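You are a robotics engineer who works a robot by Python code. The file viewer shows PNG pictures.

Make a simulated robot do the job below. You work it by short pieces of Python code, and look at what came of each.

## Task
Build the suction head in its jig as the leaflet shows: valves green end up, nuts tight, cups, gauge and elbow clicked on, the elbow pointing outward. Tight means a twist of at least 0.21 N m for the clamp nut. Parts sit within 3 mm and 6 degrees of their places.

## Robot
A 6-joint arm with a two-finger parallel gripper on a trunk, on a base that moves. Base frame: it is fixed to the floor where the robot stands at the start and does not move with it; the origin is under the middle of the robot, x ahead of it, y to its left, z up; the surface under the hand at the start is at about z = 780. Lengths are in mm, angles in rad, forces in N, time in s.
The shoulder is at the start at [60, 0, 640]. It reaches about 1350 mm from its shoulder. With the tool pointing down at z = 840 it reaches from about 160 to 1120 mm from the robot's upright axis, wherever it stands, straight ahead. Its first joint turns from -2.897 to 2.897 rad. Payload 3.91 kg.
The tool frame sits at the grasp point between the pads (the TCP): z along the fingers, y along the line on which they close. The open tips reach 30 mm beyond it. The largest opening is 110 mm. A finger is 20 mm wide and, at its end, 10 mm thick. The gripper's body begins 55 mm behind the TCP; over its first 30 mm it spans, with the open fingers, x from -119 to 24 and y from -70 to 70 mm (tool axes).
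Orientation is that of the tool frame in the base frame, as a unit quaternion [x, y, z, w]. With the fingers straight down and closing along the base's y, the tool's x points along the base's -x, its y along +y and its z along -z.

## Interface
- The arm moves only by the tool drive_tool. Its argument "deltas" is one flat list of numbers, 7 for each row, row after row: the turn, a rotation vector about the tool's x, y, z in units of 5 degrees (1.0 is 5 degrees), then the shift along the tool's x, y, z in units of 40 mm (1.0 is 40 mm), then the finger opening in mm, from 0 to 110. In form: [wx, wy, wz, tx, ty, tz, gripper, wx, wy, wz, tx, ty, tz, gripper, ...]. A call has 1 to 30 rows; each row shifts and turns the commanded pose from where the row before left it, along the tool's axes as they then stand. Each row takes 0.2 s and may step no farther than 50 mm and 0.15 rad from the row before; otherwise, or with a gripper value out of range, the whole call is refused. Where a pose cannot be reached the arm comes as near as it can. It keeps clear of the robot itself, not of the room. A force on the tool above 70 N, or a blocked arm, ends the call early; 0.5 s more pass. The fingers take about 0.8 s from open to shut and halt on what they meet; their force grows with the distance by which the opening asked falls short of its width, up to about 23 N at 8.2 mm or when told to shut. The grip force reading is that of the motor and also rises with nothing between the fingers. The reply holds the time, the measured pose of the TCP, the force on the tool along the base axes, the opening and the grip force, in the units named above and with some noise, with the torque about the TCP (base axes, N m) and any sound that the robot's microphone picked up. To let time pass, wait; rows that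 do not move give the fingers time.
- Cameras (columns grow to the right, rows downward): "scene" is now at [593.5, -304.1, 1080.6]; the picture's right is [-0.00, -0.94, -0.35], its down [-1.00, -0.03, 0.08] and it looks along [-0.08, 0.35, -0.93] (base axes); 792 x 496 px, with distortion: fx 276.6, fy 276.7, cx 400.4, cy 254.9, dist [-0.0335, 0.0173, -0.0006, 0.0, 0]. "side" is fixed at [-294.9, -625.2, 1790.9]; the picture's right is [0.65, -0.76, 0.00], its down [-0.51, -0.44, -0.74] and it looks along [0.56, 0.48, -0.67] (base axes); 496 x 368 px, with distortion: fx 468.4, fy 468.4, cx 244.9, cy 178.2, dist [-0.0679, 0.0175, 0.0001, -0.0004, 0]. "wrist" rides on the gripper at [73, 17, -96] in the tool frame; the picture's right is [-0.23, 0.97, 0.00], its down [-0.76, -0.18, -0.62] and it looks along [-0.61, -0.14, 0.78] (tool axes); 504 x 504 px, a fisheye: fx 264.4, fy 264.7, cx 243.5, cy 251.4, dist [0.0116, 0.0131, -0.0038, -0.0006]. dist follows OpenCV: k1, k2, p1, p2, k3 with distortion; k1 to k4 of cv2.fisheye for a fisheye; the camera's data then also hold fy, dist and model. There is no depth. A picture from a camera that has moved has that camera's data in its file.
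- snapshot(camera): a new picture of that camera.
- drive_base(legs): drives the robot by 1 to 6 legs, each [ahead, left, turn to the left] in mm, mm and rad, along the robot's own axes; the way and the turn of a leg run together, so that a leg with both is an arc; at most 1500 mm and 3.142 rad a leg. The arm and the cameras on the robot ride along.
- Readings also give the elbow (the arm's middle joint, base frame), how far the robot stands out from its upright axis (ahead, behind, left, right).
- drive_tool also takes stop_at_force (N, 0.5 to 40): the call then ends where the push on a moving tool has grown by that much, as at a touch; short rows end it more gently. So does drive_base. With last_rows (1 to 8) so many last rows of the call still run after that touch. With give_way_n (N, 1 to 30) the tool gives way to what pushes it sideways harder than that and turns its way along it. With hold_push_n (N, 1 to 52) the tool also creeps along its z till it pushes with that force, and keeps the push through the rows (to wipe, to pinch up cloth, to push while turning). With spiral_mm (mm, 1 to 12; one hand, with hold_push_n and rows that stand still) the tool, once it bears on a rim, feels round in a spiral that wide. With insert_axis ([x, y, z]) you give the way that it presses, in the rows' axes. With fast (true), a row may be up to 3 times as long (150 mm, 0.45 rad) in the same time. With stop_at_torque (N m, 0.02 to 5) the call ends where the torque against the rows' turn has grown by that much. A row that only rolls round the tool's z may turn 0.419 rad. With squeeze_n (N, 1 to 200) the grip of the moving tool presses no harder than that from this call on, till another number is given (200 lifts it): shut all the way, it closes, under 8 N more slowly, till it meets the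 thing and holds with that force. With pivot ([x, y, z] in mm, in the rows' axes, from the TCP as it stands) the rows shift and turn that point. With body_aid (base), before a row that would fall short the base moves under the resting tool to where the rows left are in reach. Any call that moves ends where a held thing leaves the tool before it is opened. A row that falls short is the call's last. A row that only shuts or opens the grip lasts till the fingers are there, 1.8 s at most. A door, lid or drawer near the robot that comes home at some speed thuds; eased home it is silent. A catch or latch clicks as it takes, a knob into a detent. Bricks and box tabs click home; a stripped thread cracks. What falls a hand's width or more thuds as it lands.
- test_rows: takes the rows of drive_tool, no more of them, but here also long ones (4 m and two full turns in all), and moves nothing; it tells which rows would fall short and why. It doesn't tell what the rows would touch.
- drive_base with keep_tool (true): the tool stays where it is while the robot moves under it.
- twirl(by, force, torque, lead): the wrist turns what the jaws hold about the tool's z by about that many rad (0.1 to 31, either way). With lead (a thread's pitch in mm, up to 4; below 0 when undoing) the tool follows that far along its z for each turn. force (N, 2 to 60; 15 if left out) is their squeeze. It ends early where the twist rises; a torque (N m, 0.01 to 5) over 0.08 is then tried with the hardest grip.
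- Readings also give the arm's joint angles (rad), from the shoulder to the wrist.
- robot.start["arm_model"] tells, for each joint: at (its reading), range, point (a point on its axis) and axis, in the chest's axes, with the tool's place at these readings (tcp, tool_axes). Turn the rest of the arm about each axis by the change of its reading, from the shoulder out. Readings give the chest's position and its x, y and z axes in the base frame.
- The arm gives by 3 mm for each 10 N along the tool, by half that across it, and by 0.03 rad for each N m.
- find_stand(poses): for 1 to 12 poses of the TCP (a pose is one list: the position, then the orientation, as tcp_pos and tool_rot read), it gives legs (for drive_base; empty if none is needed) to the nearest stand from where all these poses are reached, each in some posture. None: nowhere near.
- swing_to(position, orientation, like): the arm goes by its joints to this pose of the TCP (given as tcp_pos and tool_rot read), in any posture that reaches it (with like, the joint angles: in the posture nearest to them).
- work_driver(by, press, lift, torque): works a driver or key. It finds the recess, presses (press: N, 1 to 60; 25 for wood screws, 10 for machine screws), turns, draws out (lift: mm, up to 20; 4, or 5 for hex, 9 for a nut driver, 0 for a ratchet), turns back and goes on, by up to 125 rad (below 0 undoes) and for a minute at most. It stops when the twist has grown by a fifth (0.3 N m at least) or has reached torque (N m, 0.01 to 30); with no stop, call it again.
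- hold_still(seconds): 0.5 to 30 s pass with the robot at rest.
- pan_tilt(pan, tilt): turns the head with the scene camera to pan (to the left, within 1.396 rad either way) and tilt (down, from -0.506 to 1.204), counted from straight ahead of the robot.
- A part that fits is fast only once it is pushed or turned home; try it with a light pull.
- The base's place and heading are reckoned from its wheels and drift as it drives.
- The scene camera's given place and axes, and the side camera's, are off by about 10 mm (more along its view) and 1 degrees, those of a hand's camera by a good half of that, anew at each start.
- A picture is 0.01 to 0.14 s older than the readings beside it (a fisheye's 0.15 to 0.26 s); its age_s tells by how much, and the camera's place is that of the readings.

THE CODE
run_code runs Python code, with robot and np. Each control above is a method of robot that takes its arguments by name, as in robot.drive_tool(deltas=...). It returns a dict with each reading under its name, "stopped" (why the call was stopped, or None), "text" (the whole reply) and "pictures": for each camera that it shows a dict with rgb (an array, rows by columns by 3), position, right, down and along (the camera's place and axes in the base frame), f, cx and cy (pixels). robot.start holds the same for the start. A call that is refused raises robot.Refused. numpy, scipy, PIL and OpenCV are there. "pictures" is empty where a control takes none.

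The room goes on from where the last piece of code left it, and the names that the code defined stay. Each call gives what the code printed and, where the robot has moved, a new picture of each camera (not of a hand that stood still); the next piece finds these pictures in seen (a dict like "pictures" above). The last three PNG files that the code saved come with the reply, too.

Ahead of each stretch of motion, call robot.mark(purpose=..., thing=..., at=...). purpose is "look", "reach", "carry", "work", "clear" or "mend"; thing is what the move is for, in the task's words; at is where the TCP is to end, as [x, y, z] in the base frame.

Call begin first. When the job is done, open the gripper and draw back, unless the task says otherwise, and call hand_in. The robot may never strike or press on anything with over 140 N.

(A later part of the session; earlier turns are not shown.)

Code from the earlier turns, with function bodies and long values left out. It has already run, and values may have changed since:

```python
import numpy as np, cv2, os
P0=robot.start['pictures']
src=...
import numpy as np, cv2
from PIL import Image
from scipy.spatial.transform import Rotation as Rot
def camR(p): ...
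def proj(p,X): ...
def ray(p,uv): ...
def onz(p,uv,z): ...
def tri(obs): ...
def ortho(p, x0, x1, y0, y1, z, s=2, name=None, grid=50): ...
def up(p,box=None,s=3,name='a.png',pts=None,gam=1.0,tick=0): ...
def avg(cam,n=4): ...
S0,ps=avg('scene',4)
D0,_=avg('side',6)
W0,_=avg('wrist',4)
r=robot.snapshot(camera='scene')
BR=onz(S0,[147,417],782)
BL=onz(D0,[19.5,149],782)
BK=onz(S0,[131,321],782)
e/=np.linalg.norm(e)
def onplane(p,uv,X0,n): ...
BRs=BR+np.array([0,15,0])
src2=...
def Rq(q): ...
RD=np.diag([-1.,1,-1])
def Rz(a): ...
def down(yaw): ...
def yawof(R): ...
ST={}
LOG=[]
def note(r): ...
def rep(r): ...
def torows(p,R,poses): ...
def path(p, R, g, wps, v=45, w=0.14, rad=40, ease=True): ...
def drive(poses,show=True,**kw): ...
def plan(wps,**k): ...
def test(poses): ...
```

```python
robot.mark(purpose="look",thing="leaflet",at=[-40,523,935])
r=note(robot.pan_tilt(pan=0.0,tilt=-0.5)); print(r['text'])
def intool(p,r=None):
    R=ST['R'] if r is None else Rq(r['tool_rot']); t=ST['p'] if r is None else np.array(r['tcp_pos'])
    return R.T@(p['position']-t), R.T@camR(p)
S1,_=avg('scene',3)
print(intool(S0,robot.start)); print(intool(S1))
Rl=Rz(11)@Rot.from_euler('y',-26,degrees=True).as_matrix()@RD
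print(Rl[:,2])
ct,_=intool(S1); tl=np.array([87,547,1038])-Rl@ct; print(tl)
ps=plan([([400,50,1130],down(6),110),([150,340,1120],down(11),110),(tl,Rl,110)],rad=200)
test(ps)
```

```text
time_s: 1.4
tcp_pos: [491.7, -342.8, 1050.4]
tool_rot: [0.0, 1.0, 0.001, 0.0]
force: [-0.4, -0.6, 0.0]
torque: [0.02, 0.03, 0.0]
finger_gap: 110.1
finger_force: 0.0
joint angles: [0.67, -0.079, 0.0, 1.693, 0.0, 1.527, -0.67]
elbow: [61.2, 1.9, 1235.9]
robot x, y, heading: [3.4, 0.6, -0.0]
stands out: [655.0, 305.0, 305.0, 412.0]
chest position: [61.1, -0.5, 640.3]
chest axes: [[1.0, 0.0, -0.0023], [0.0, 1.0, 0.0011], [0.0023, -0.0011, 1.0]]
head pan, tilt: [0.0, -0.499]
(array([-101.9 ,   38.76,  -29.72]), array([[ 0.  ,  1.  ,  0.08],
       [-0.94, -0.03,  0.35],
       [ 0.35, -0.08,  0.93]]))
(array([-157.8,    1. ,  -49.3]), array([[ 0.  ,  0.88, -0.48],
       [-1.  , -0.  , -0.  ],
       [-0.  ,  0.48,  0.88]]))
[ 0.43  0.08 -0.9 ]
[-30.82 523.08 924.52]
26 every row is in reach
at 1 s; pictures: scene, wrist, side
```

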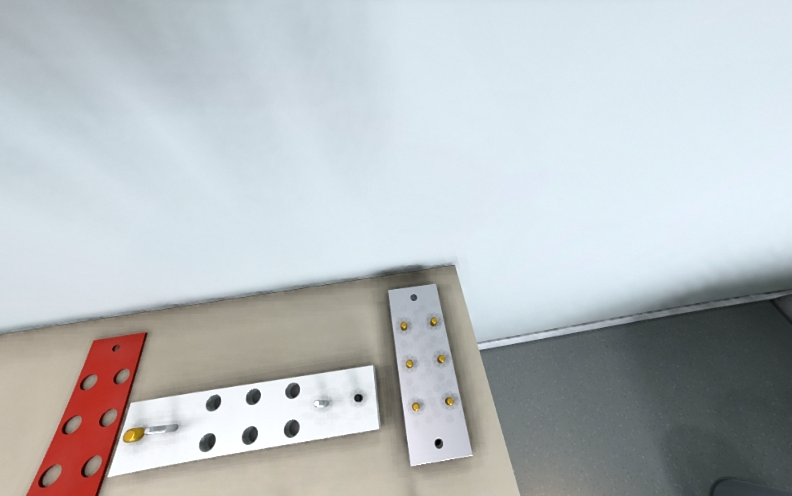

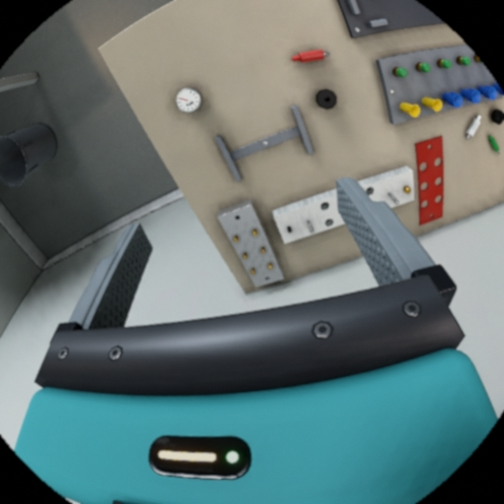

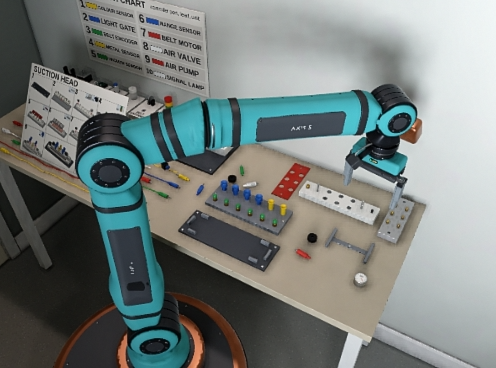

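```python
robot.mark(purpose="look",thing="leaflet",at=[float(v) for v in tl])
r=drive(ps); print(r['text'], list(r['pictures'].keys()))
S2,_=avg('scene',4); print(intool(S2))
up(S2,None,2,'a.png')
D2,_=avg('side',4); W2,_=avg('wrist',3)
```

```text
t 7.8 p [-33.3, 526.5, 924.3] yaw 11.30 tz [ 427.   85. -900.] F [0.3, 0.0, 0.7] T [-0.03, 0.03, -0.01] gap 110.1 0.0 stop None
    joints allow a turn about the tool's z of : [1.047, -4.712]
time_s: 7.8
tcp_pos: [-33.3, 526.5, 924.3]
tool_rot: [-0.096, 0.97, 0.022, 0.222]
force: [0.3, 0.0, 0.7]
torque: [-0.03, 0.03, -0.01]
finger_gap: 110.1
finger_force: 0.0
joint angles: [-1.913, -0.07, 0.0, 1.953, -0.457, 1.353, 1.84]
elbow: [58.9, 2.4, 1234.8]
joints allow a turn about the tool's z of: [1.047, -4.712]
robot x, y, heading: [3.4, 0.6, -0.0]
stands out: [305.0, 305.0, 598.0, 305.0]
chest position: [59.8, 1.6, 639.3]
chest axes: [[1.0, 0.0, -0.0004], [0.0, 1.0, -0.0016], [0.0004, 0.0016, 1.0]]
head pan, tilt: [0.0, -0.501] []
(array([-157.77,    0.49,  -49.5 ]), array([[ 0.  ,  0.88, -0.48],
       [-1.  , -0.  , -0.  ],
       [-0.  ,  0.48,  0.88]]))
at 8 s; pictures: scene, wrist, side, a.png
```

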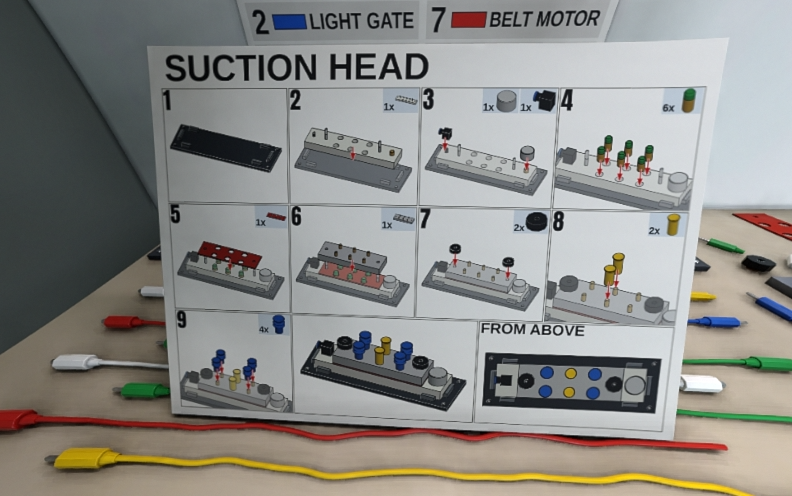

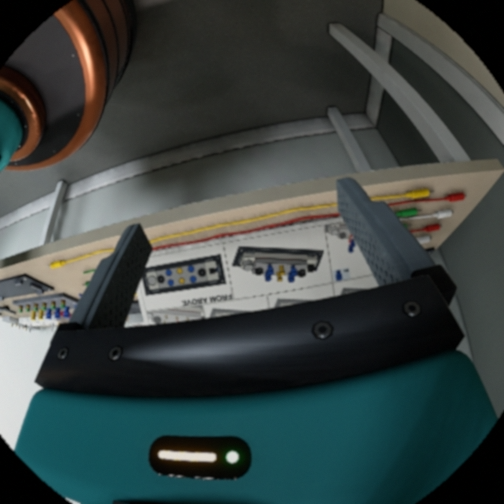

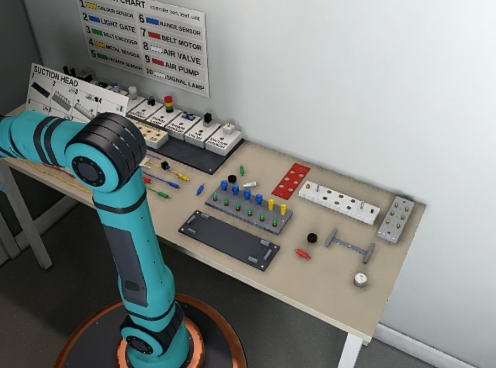

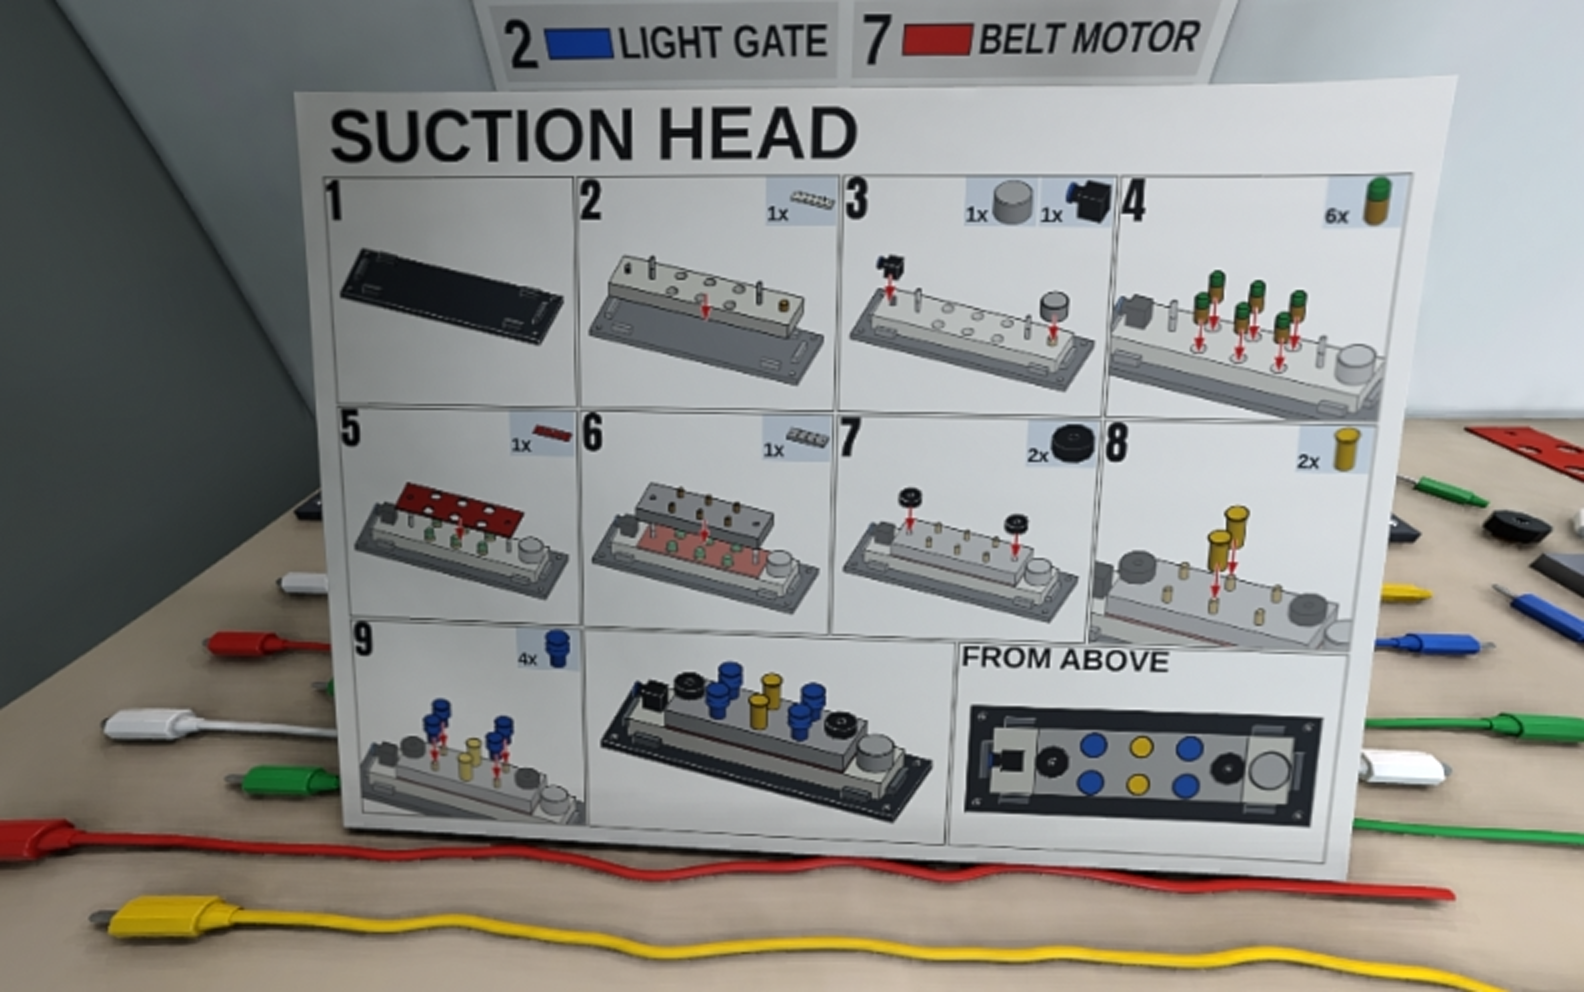

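```python
up(S2,(160,85,430,210),6,'a.png')
up(S2,(415,85,710,215),5.5,'b.png')
up(S2,(290,310,680,435),4.2,'c.png')
```

```text
at 8 s; pictures: a.png, b.png, c.png
```

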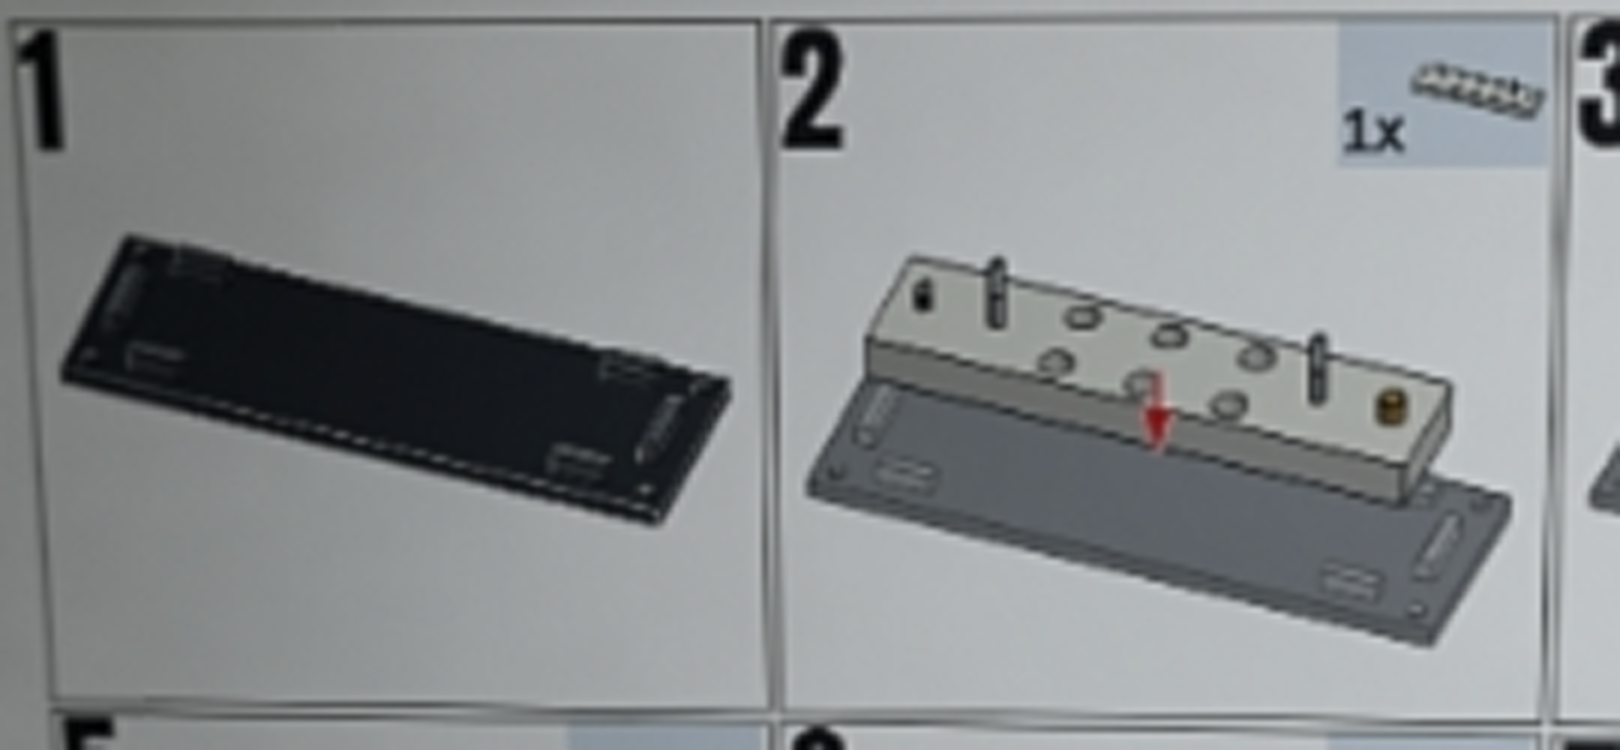

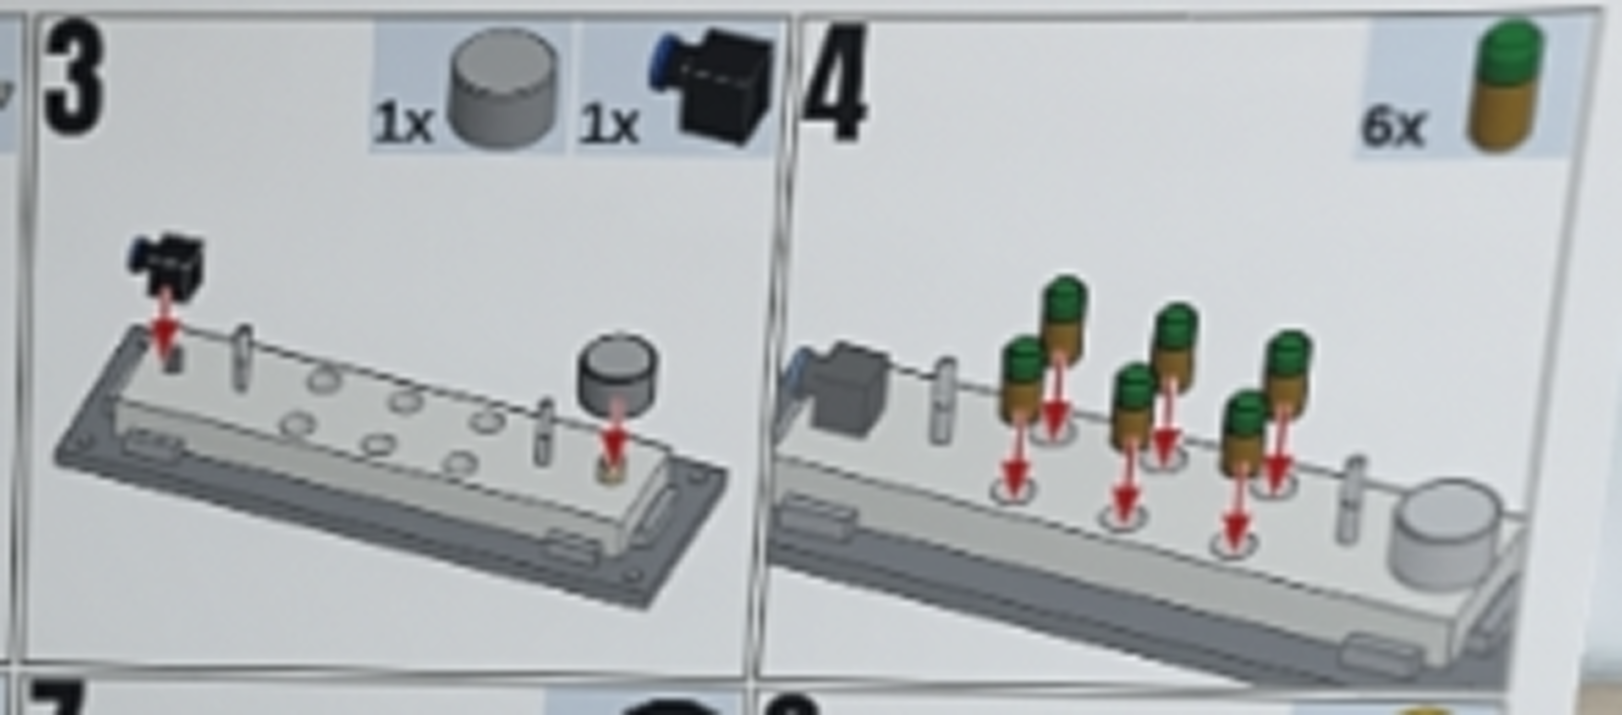

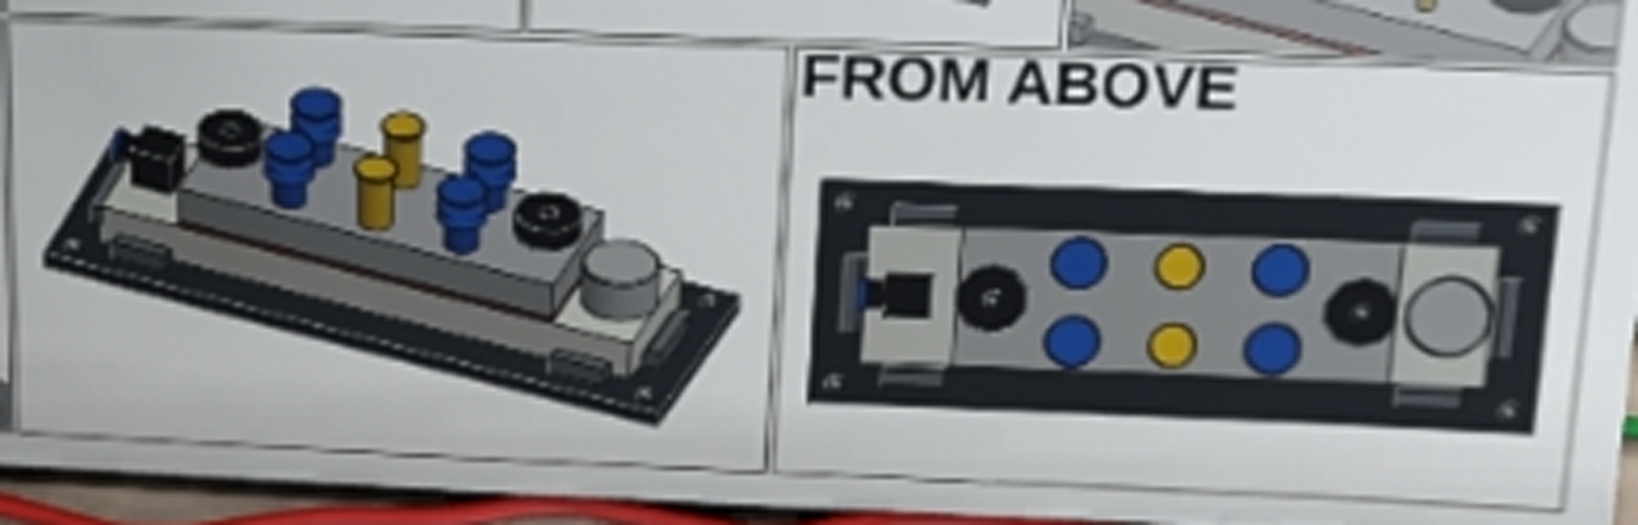

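```python
up(S2,(165,200,430,320),6,'a.png')
up(S2,(415,205,695,325),5.5,'b.png')
up(D2,(130,140,260,230),11,'c.png',tick=10)
```

```text
at 8 s; pictures: a.png, b.png, c.png
```

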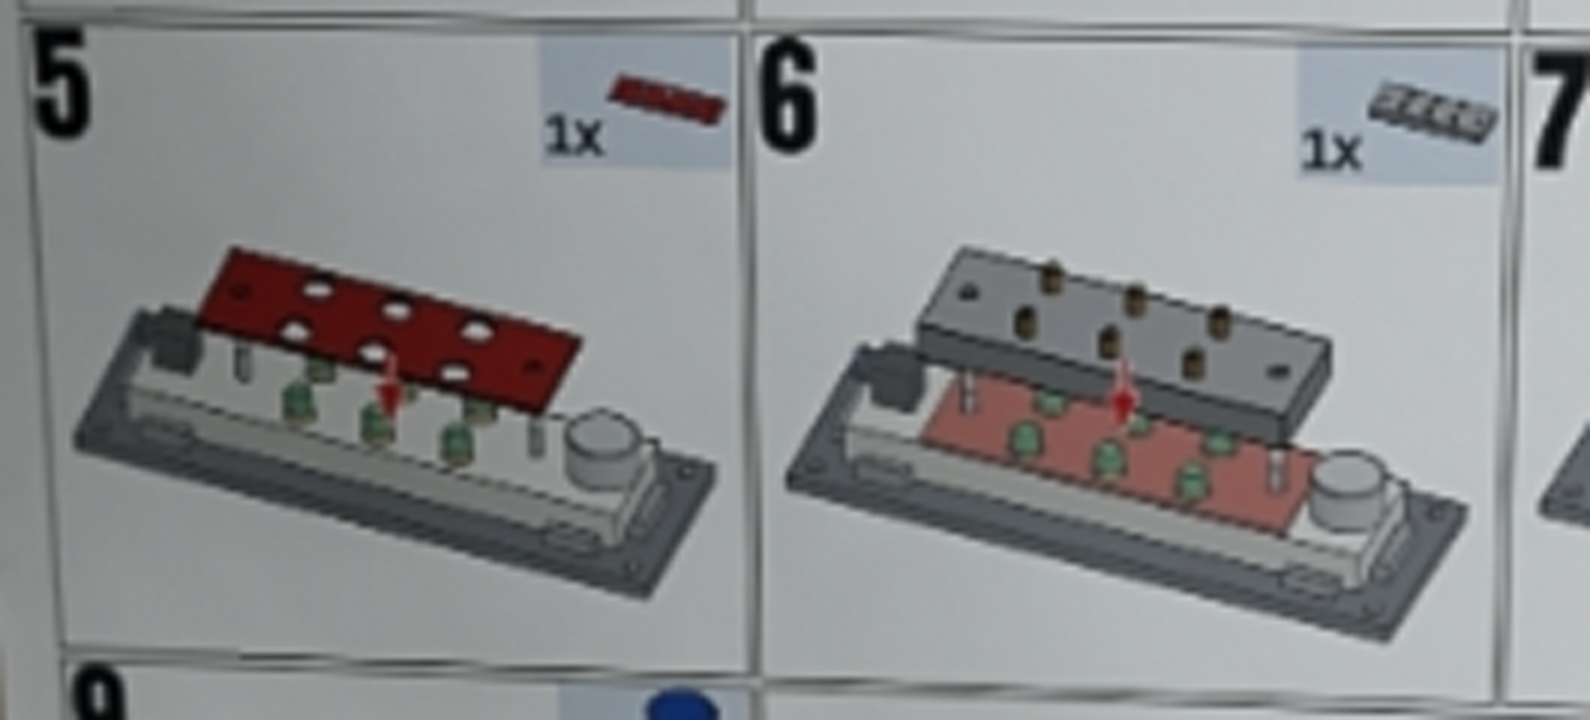

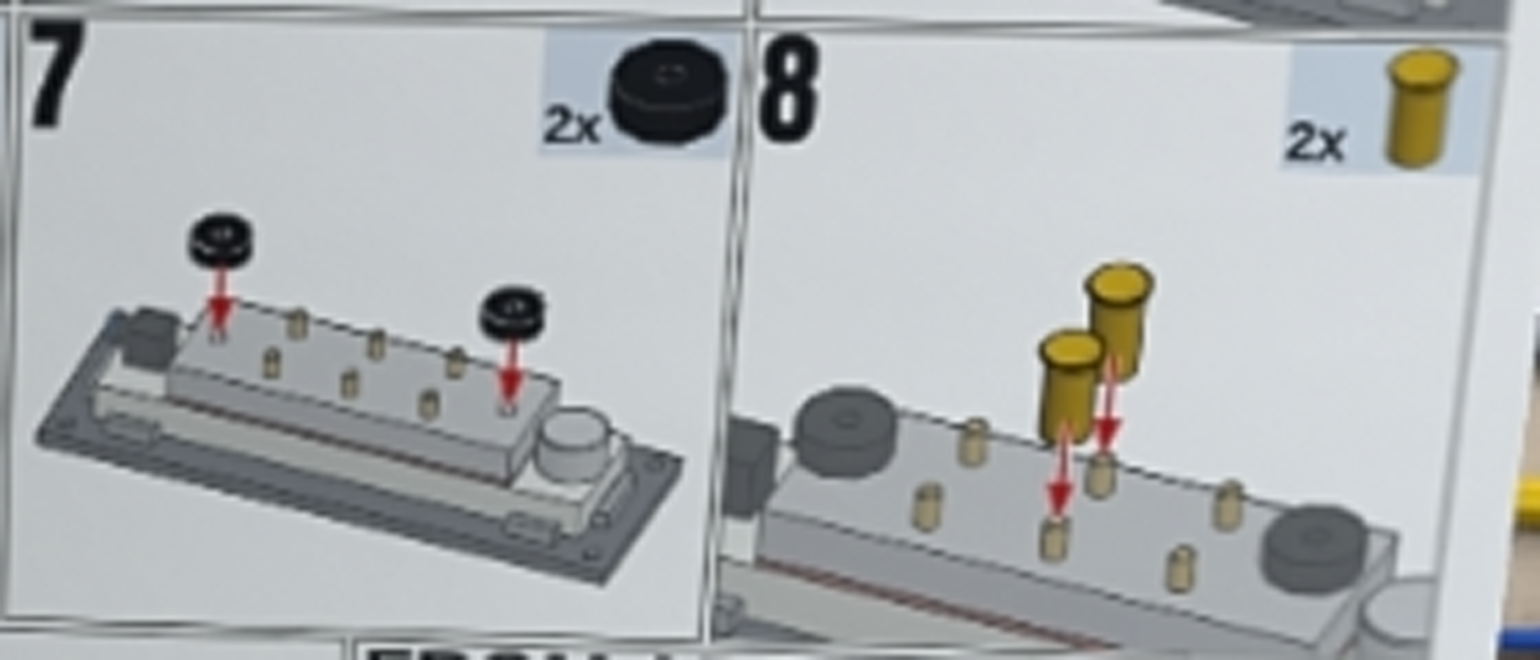

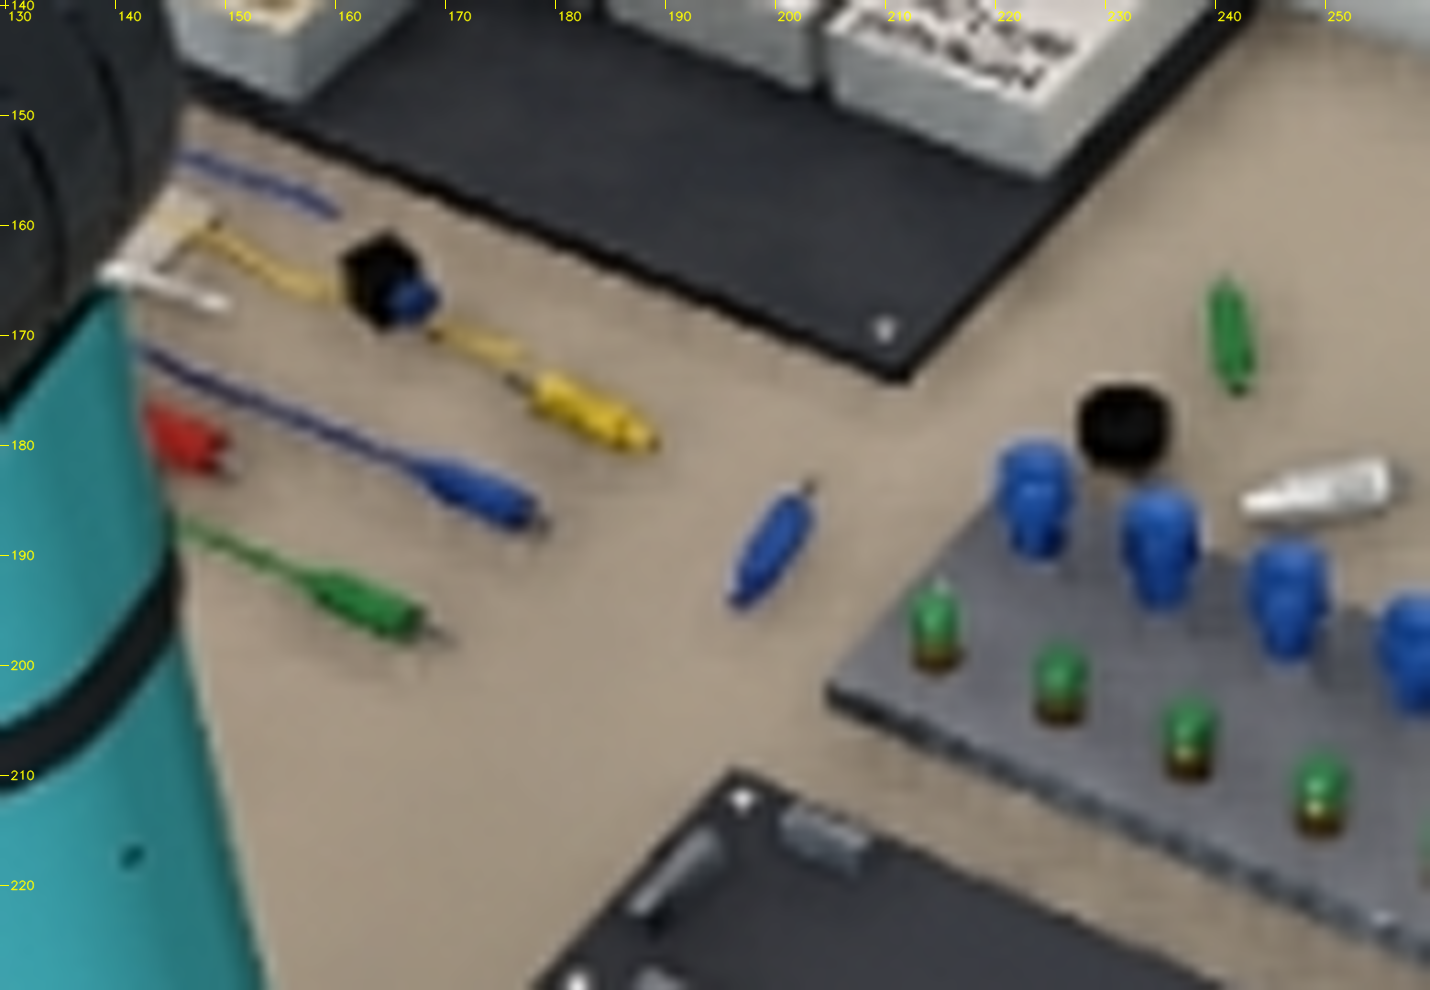

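```python
robot.mark(purpose="reach",thing="manifold block",at=[380,90,1030])
r=note(robot.pan_tilt(pan=0.0,tilt=0.42)); rep(r); print(r['head pan, tilt'])
S3,_=avg('scene',3); print(intool(S3))
up(S3,None,1.5,'a.png')
def sync():
    ST['cp'],ST['cR']=ST['p'].copy(),ST['R'].copy()
sync()
ps=plan([([130,330,1110],down(5),110),([380,90,1030],down(-25),100)],rad=200)
test(ps)
```

```text
t 9.4 p [-33.3, 526.6, 924.2] yaw 11.30 tz [ 427.   85. -900.] F [0.2, -0.4, 0.4] T [-0.03, -0.02, 0.0] gap 110.1 0.0 stop None
[0.0, 0.419]
(array([-65.65,   0.54, -23.59]), array([[ 0.  ,  0.91,  0.41],
       [-1.  ,  0.  , -0.  ],
       [-0.  , -0.41,  0.91]]))
16 every row is in reach
at 9 s; pictures: scene, wrist, side, a.png
```

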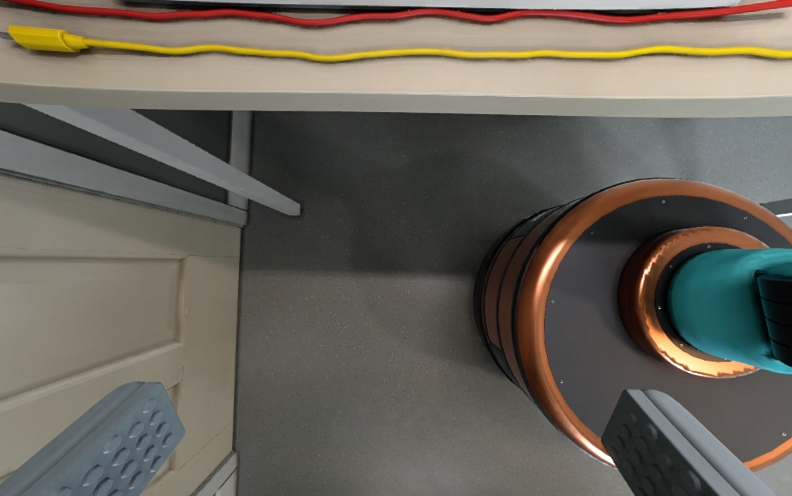

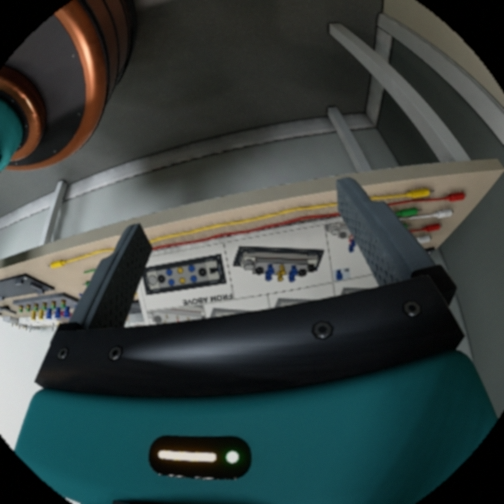

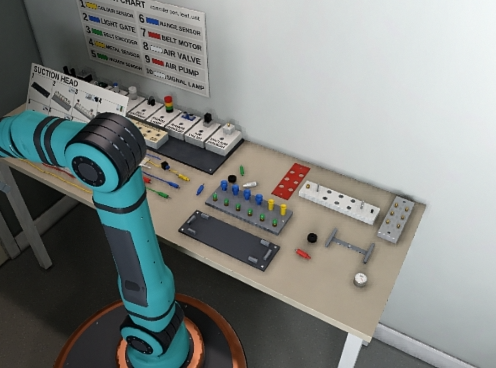

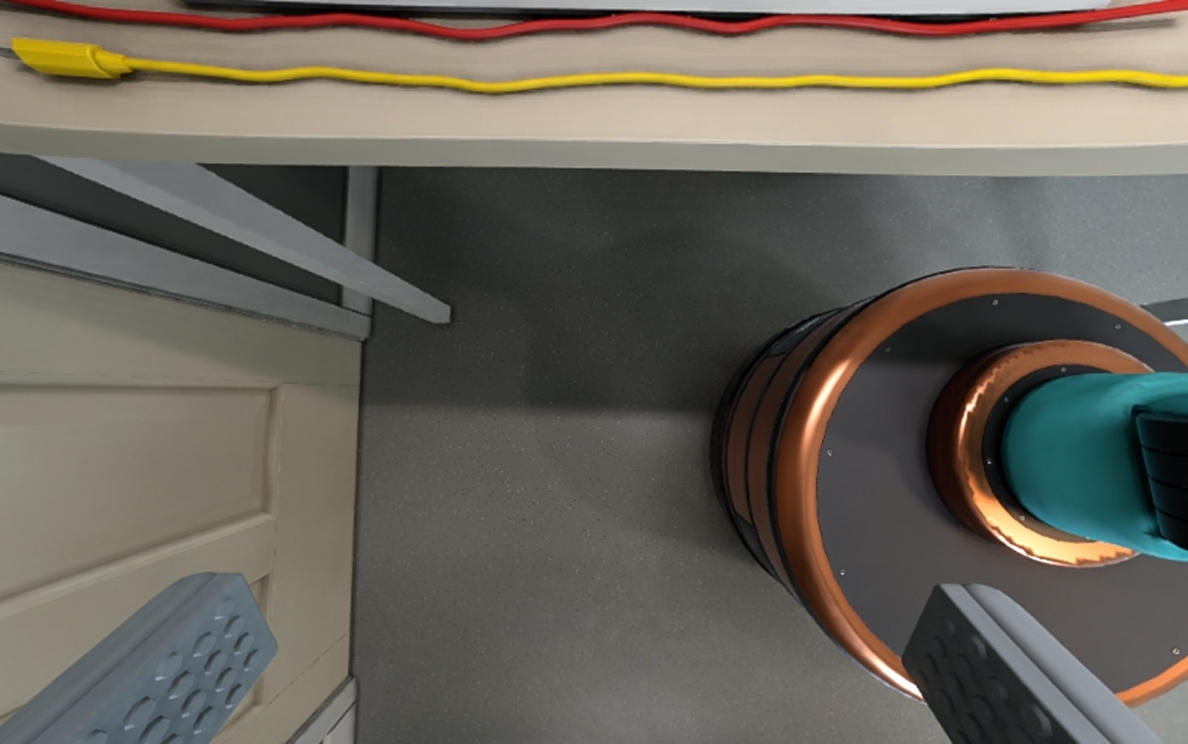

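```python
V={}
def shots(name,n=3,side=False):
    V[name+'s'],_=avg('scene',n); V[name+'w'],_=avg('wrist',n)
    for c in 'sw': V[name+c]['gap']=ST['r']['finger_gap']; V[name+c]['tp']=ST['p'].copy(); V[name+c]['tR']=ST['R'].copy()
    if side: V[name+'d'],_=avg('side',n)
    return V[name+'s'],V[name+'w']
r=drive(ps)
s,w=shots('A',3,True); print(intool(s),intool(w))
up(s,None,2,'a.png'); up(V['Ad'],(150,40,330,200),6,'b.png')
```

```text
t 14.2 p [378.0, 86.6, 1031.2] yaw -25.43 tz [    7.     5. -1000.] F [0.4, 0.4, 0.2] T [-0.03, 0.0, -0.02] gap 100.3 0.1 stop None
    joints allow a turn about the tool's z of : [2.269, -3.665]
(array([-65.64,  -0.  , -24.5 ]), array([[-0.  ,  0.91,  0.41],
       [-1.  ,  0.  , -0.  ],
       [-0.  , -0.41,  0.91]])) (array([ 71.56,  17.5 , -96.3 ]), array([[-0.23, -0.76, -0.61],
       [ 0.97, -0.18, -0.14],
       [ 0.  , -0.63,  0.78]]))
at 14 s; pictures: scene, wrist, side, a.png, b.png
```

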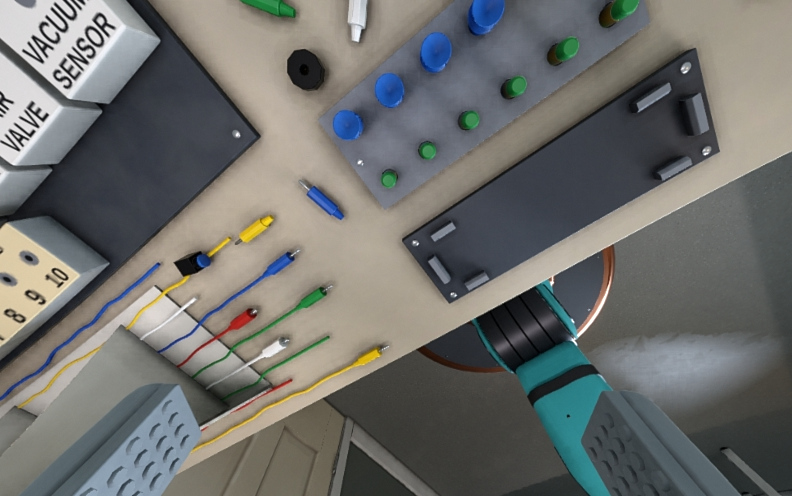

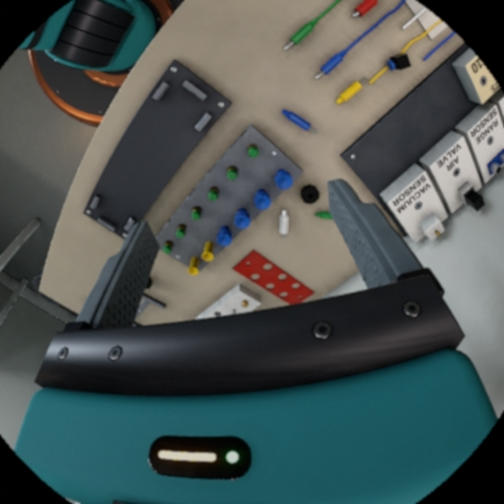

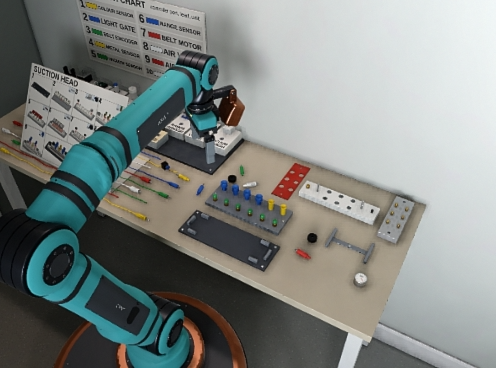

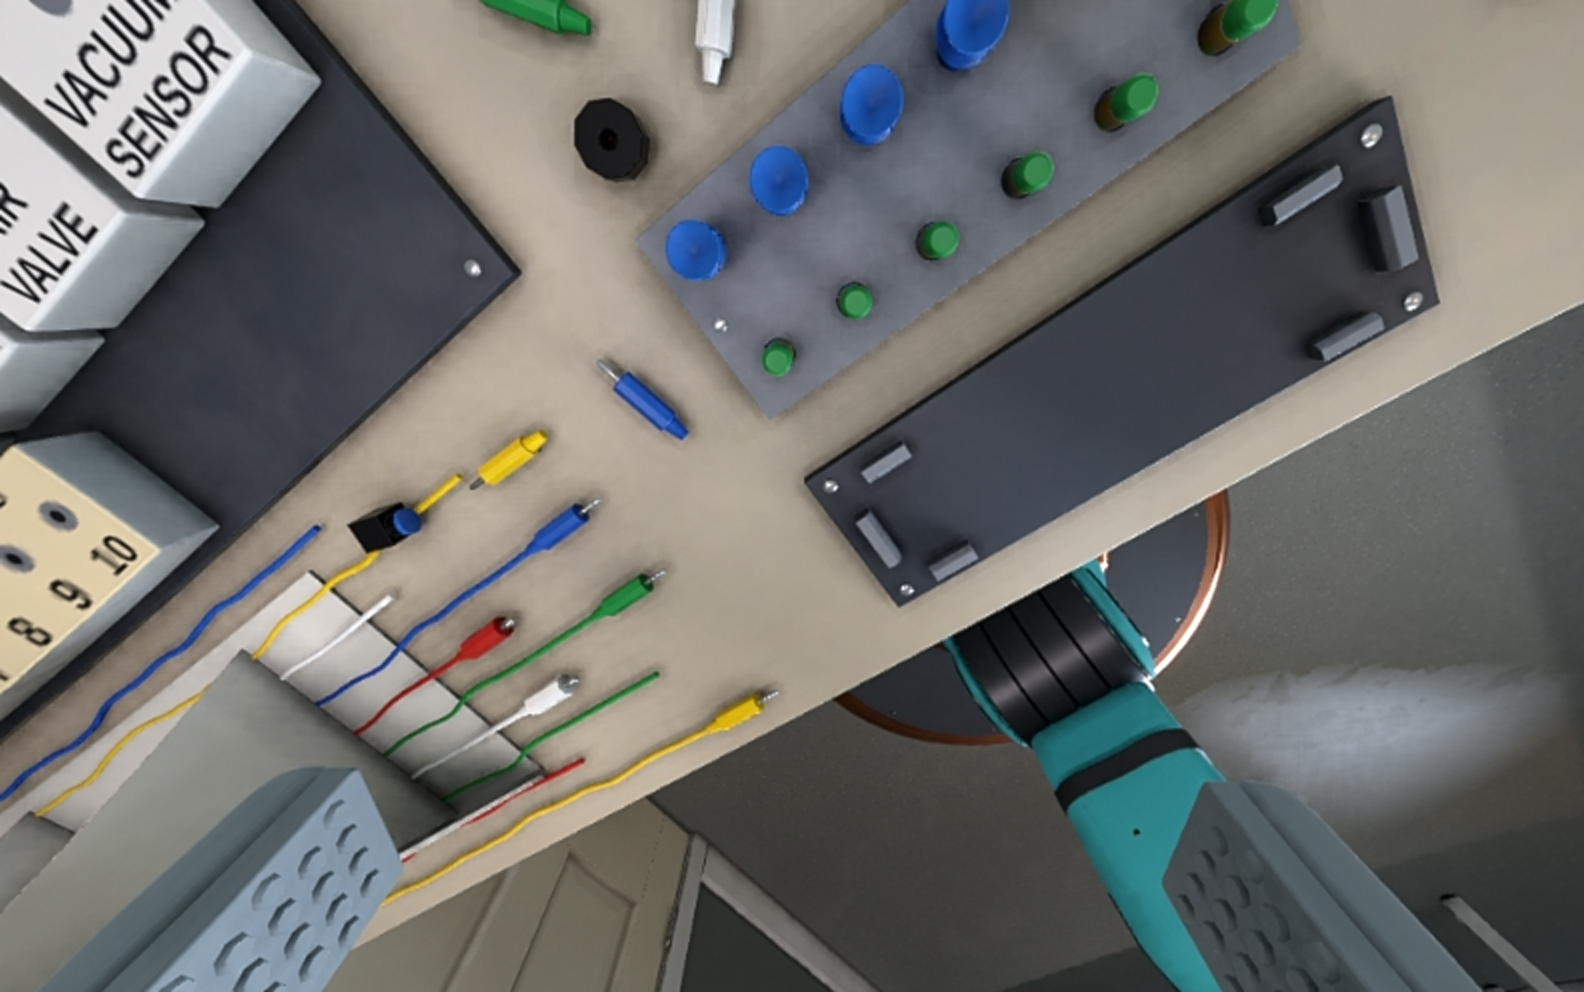

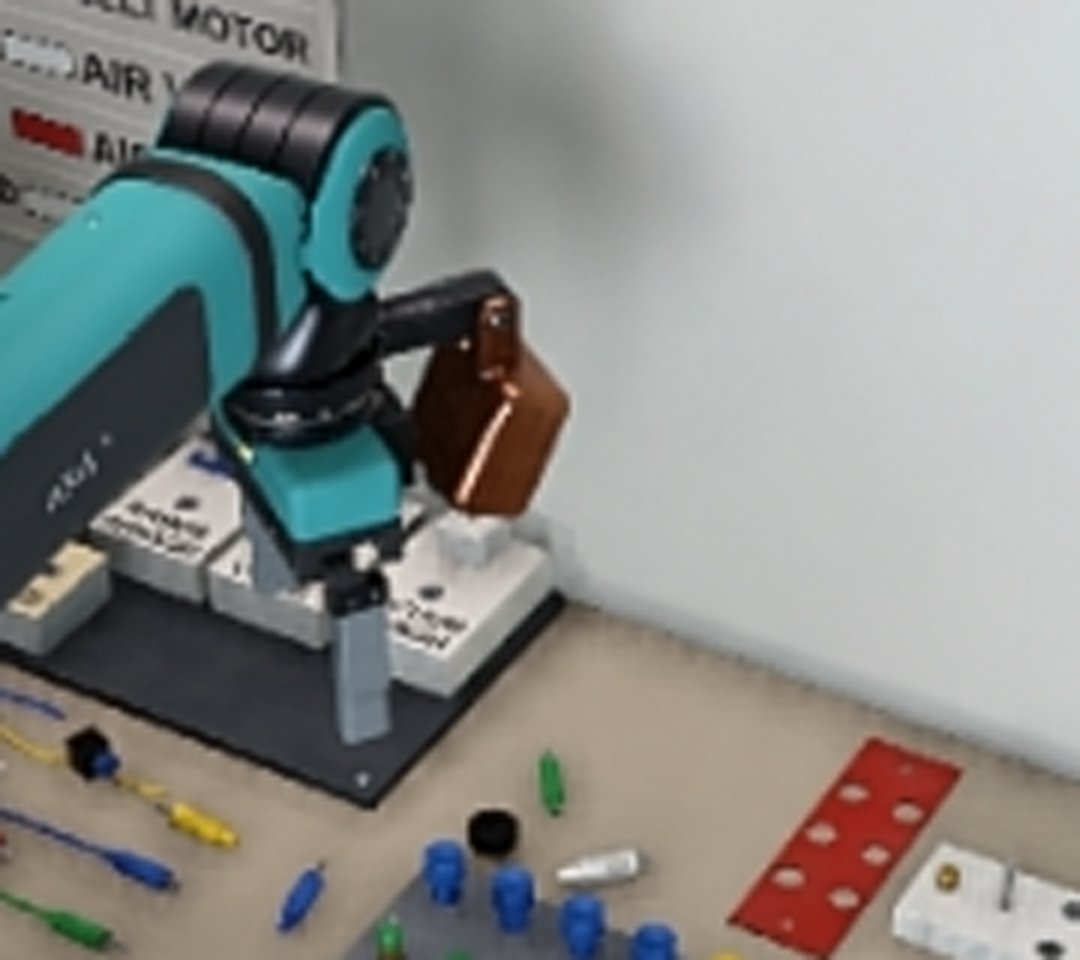

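```python
for L in LOG: print(L['tcp_pos'],L['joint angles'],L['elbow'],L['chest position'],L['chest axes'][2])
V['0s']=S0; V['0w']=W0; V['1s']=S1; V['2s']=S2; V['3s']=S3; V['2w']=W2; V['d']=D2
up(S0,(170,270,420,480),6,'a.png',tick=10)
up(S0,(250,100,550,290),5,'b.png',tick=10)
up(V['As'],(380,30,740,320),4,'c.png',tick=20)
```

```text
[491.6, -342.8, 1050.8] [0.67, -0.079, 0.0, 1.693, 0.0, 1.527, -0.67] [60.0, -2.1, 1235.3] [61.1, -0.5, 640.3] [0.0023, -0.0011, 1.0]
[491.7, -342.8, 1050.4] [0.67, -0.079, 0.0, 1.693, 0.0, 1.527, -0.67] [61.2, 1.9, 1235.9] [61.1, -0.5, 640.3] [0.0023, -0.0011, 1.0]
[-33.3, 526.5, 924.3] [-1.913, -0.07, 0.0, 1.953, -0.457, 1.353, 1.84] [58.9, 2.4, 1234.8] [59.8, 1.6, 639.3] [0.0004, 0.0016, 1.0]
[-33.3, 526.6, 924.2] [-1.913, -0.07, 0.0, 1.953, -0.457, 1.353, 1.84] [56.6, 3.2, 1234.4] [59.8, 1.6, 639.3] [0.0004, 0.0016, 1.0]
[378.0, 86.6, 1031.2] [-0.265, -0.457, 0.0, 2.03, 0.0, 1.56, 0.709] [-153.6, -55.2, 1192.8] [60.5, -0.1, 639.6] [0.0008, 0.0, 1.0]
at 14 s; pictures: a.png, b.png, c.png
```

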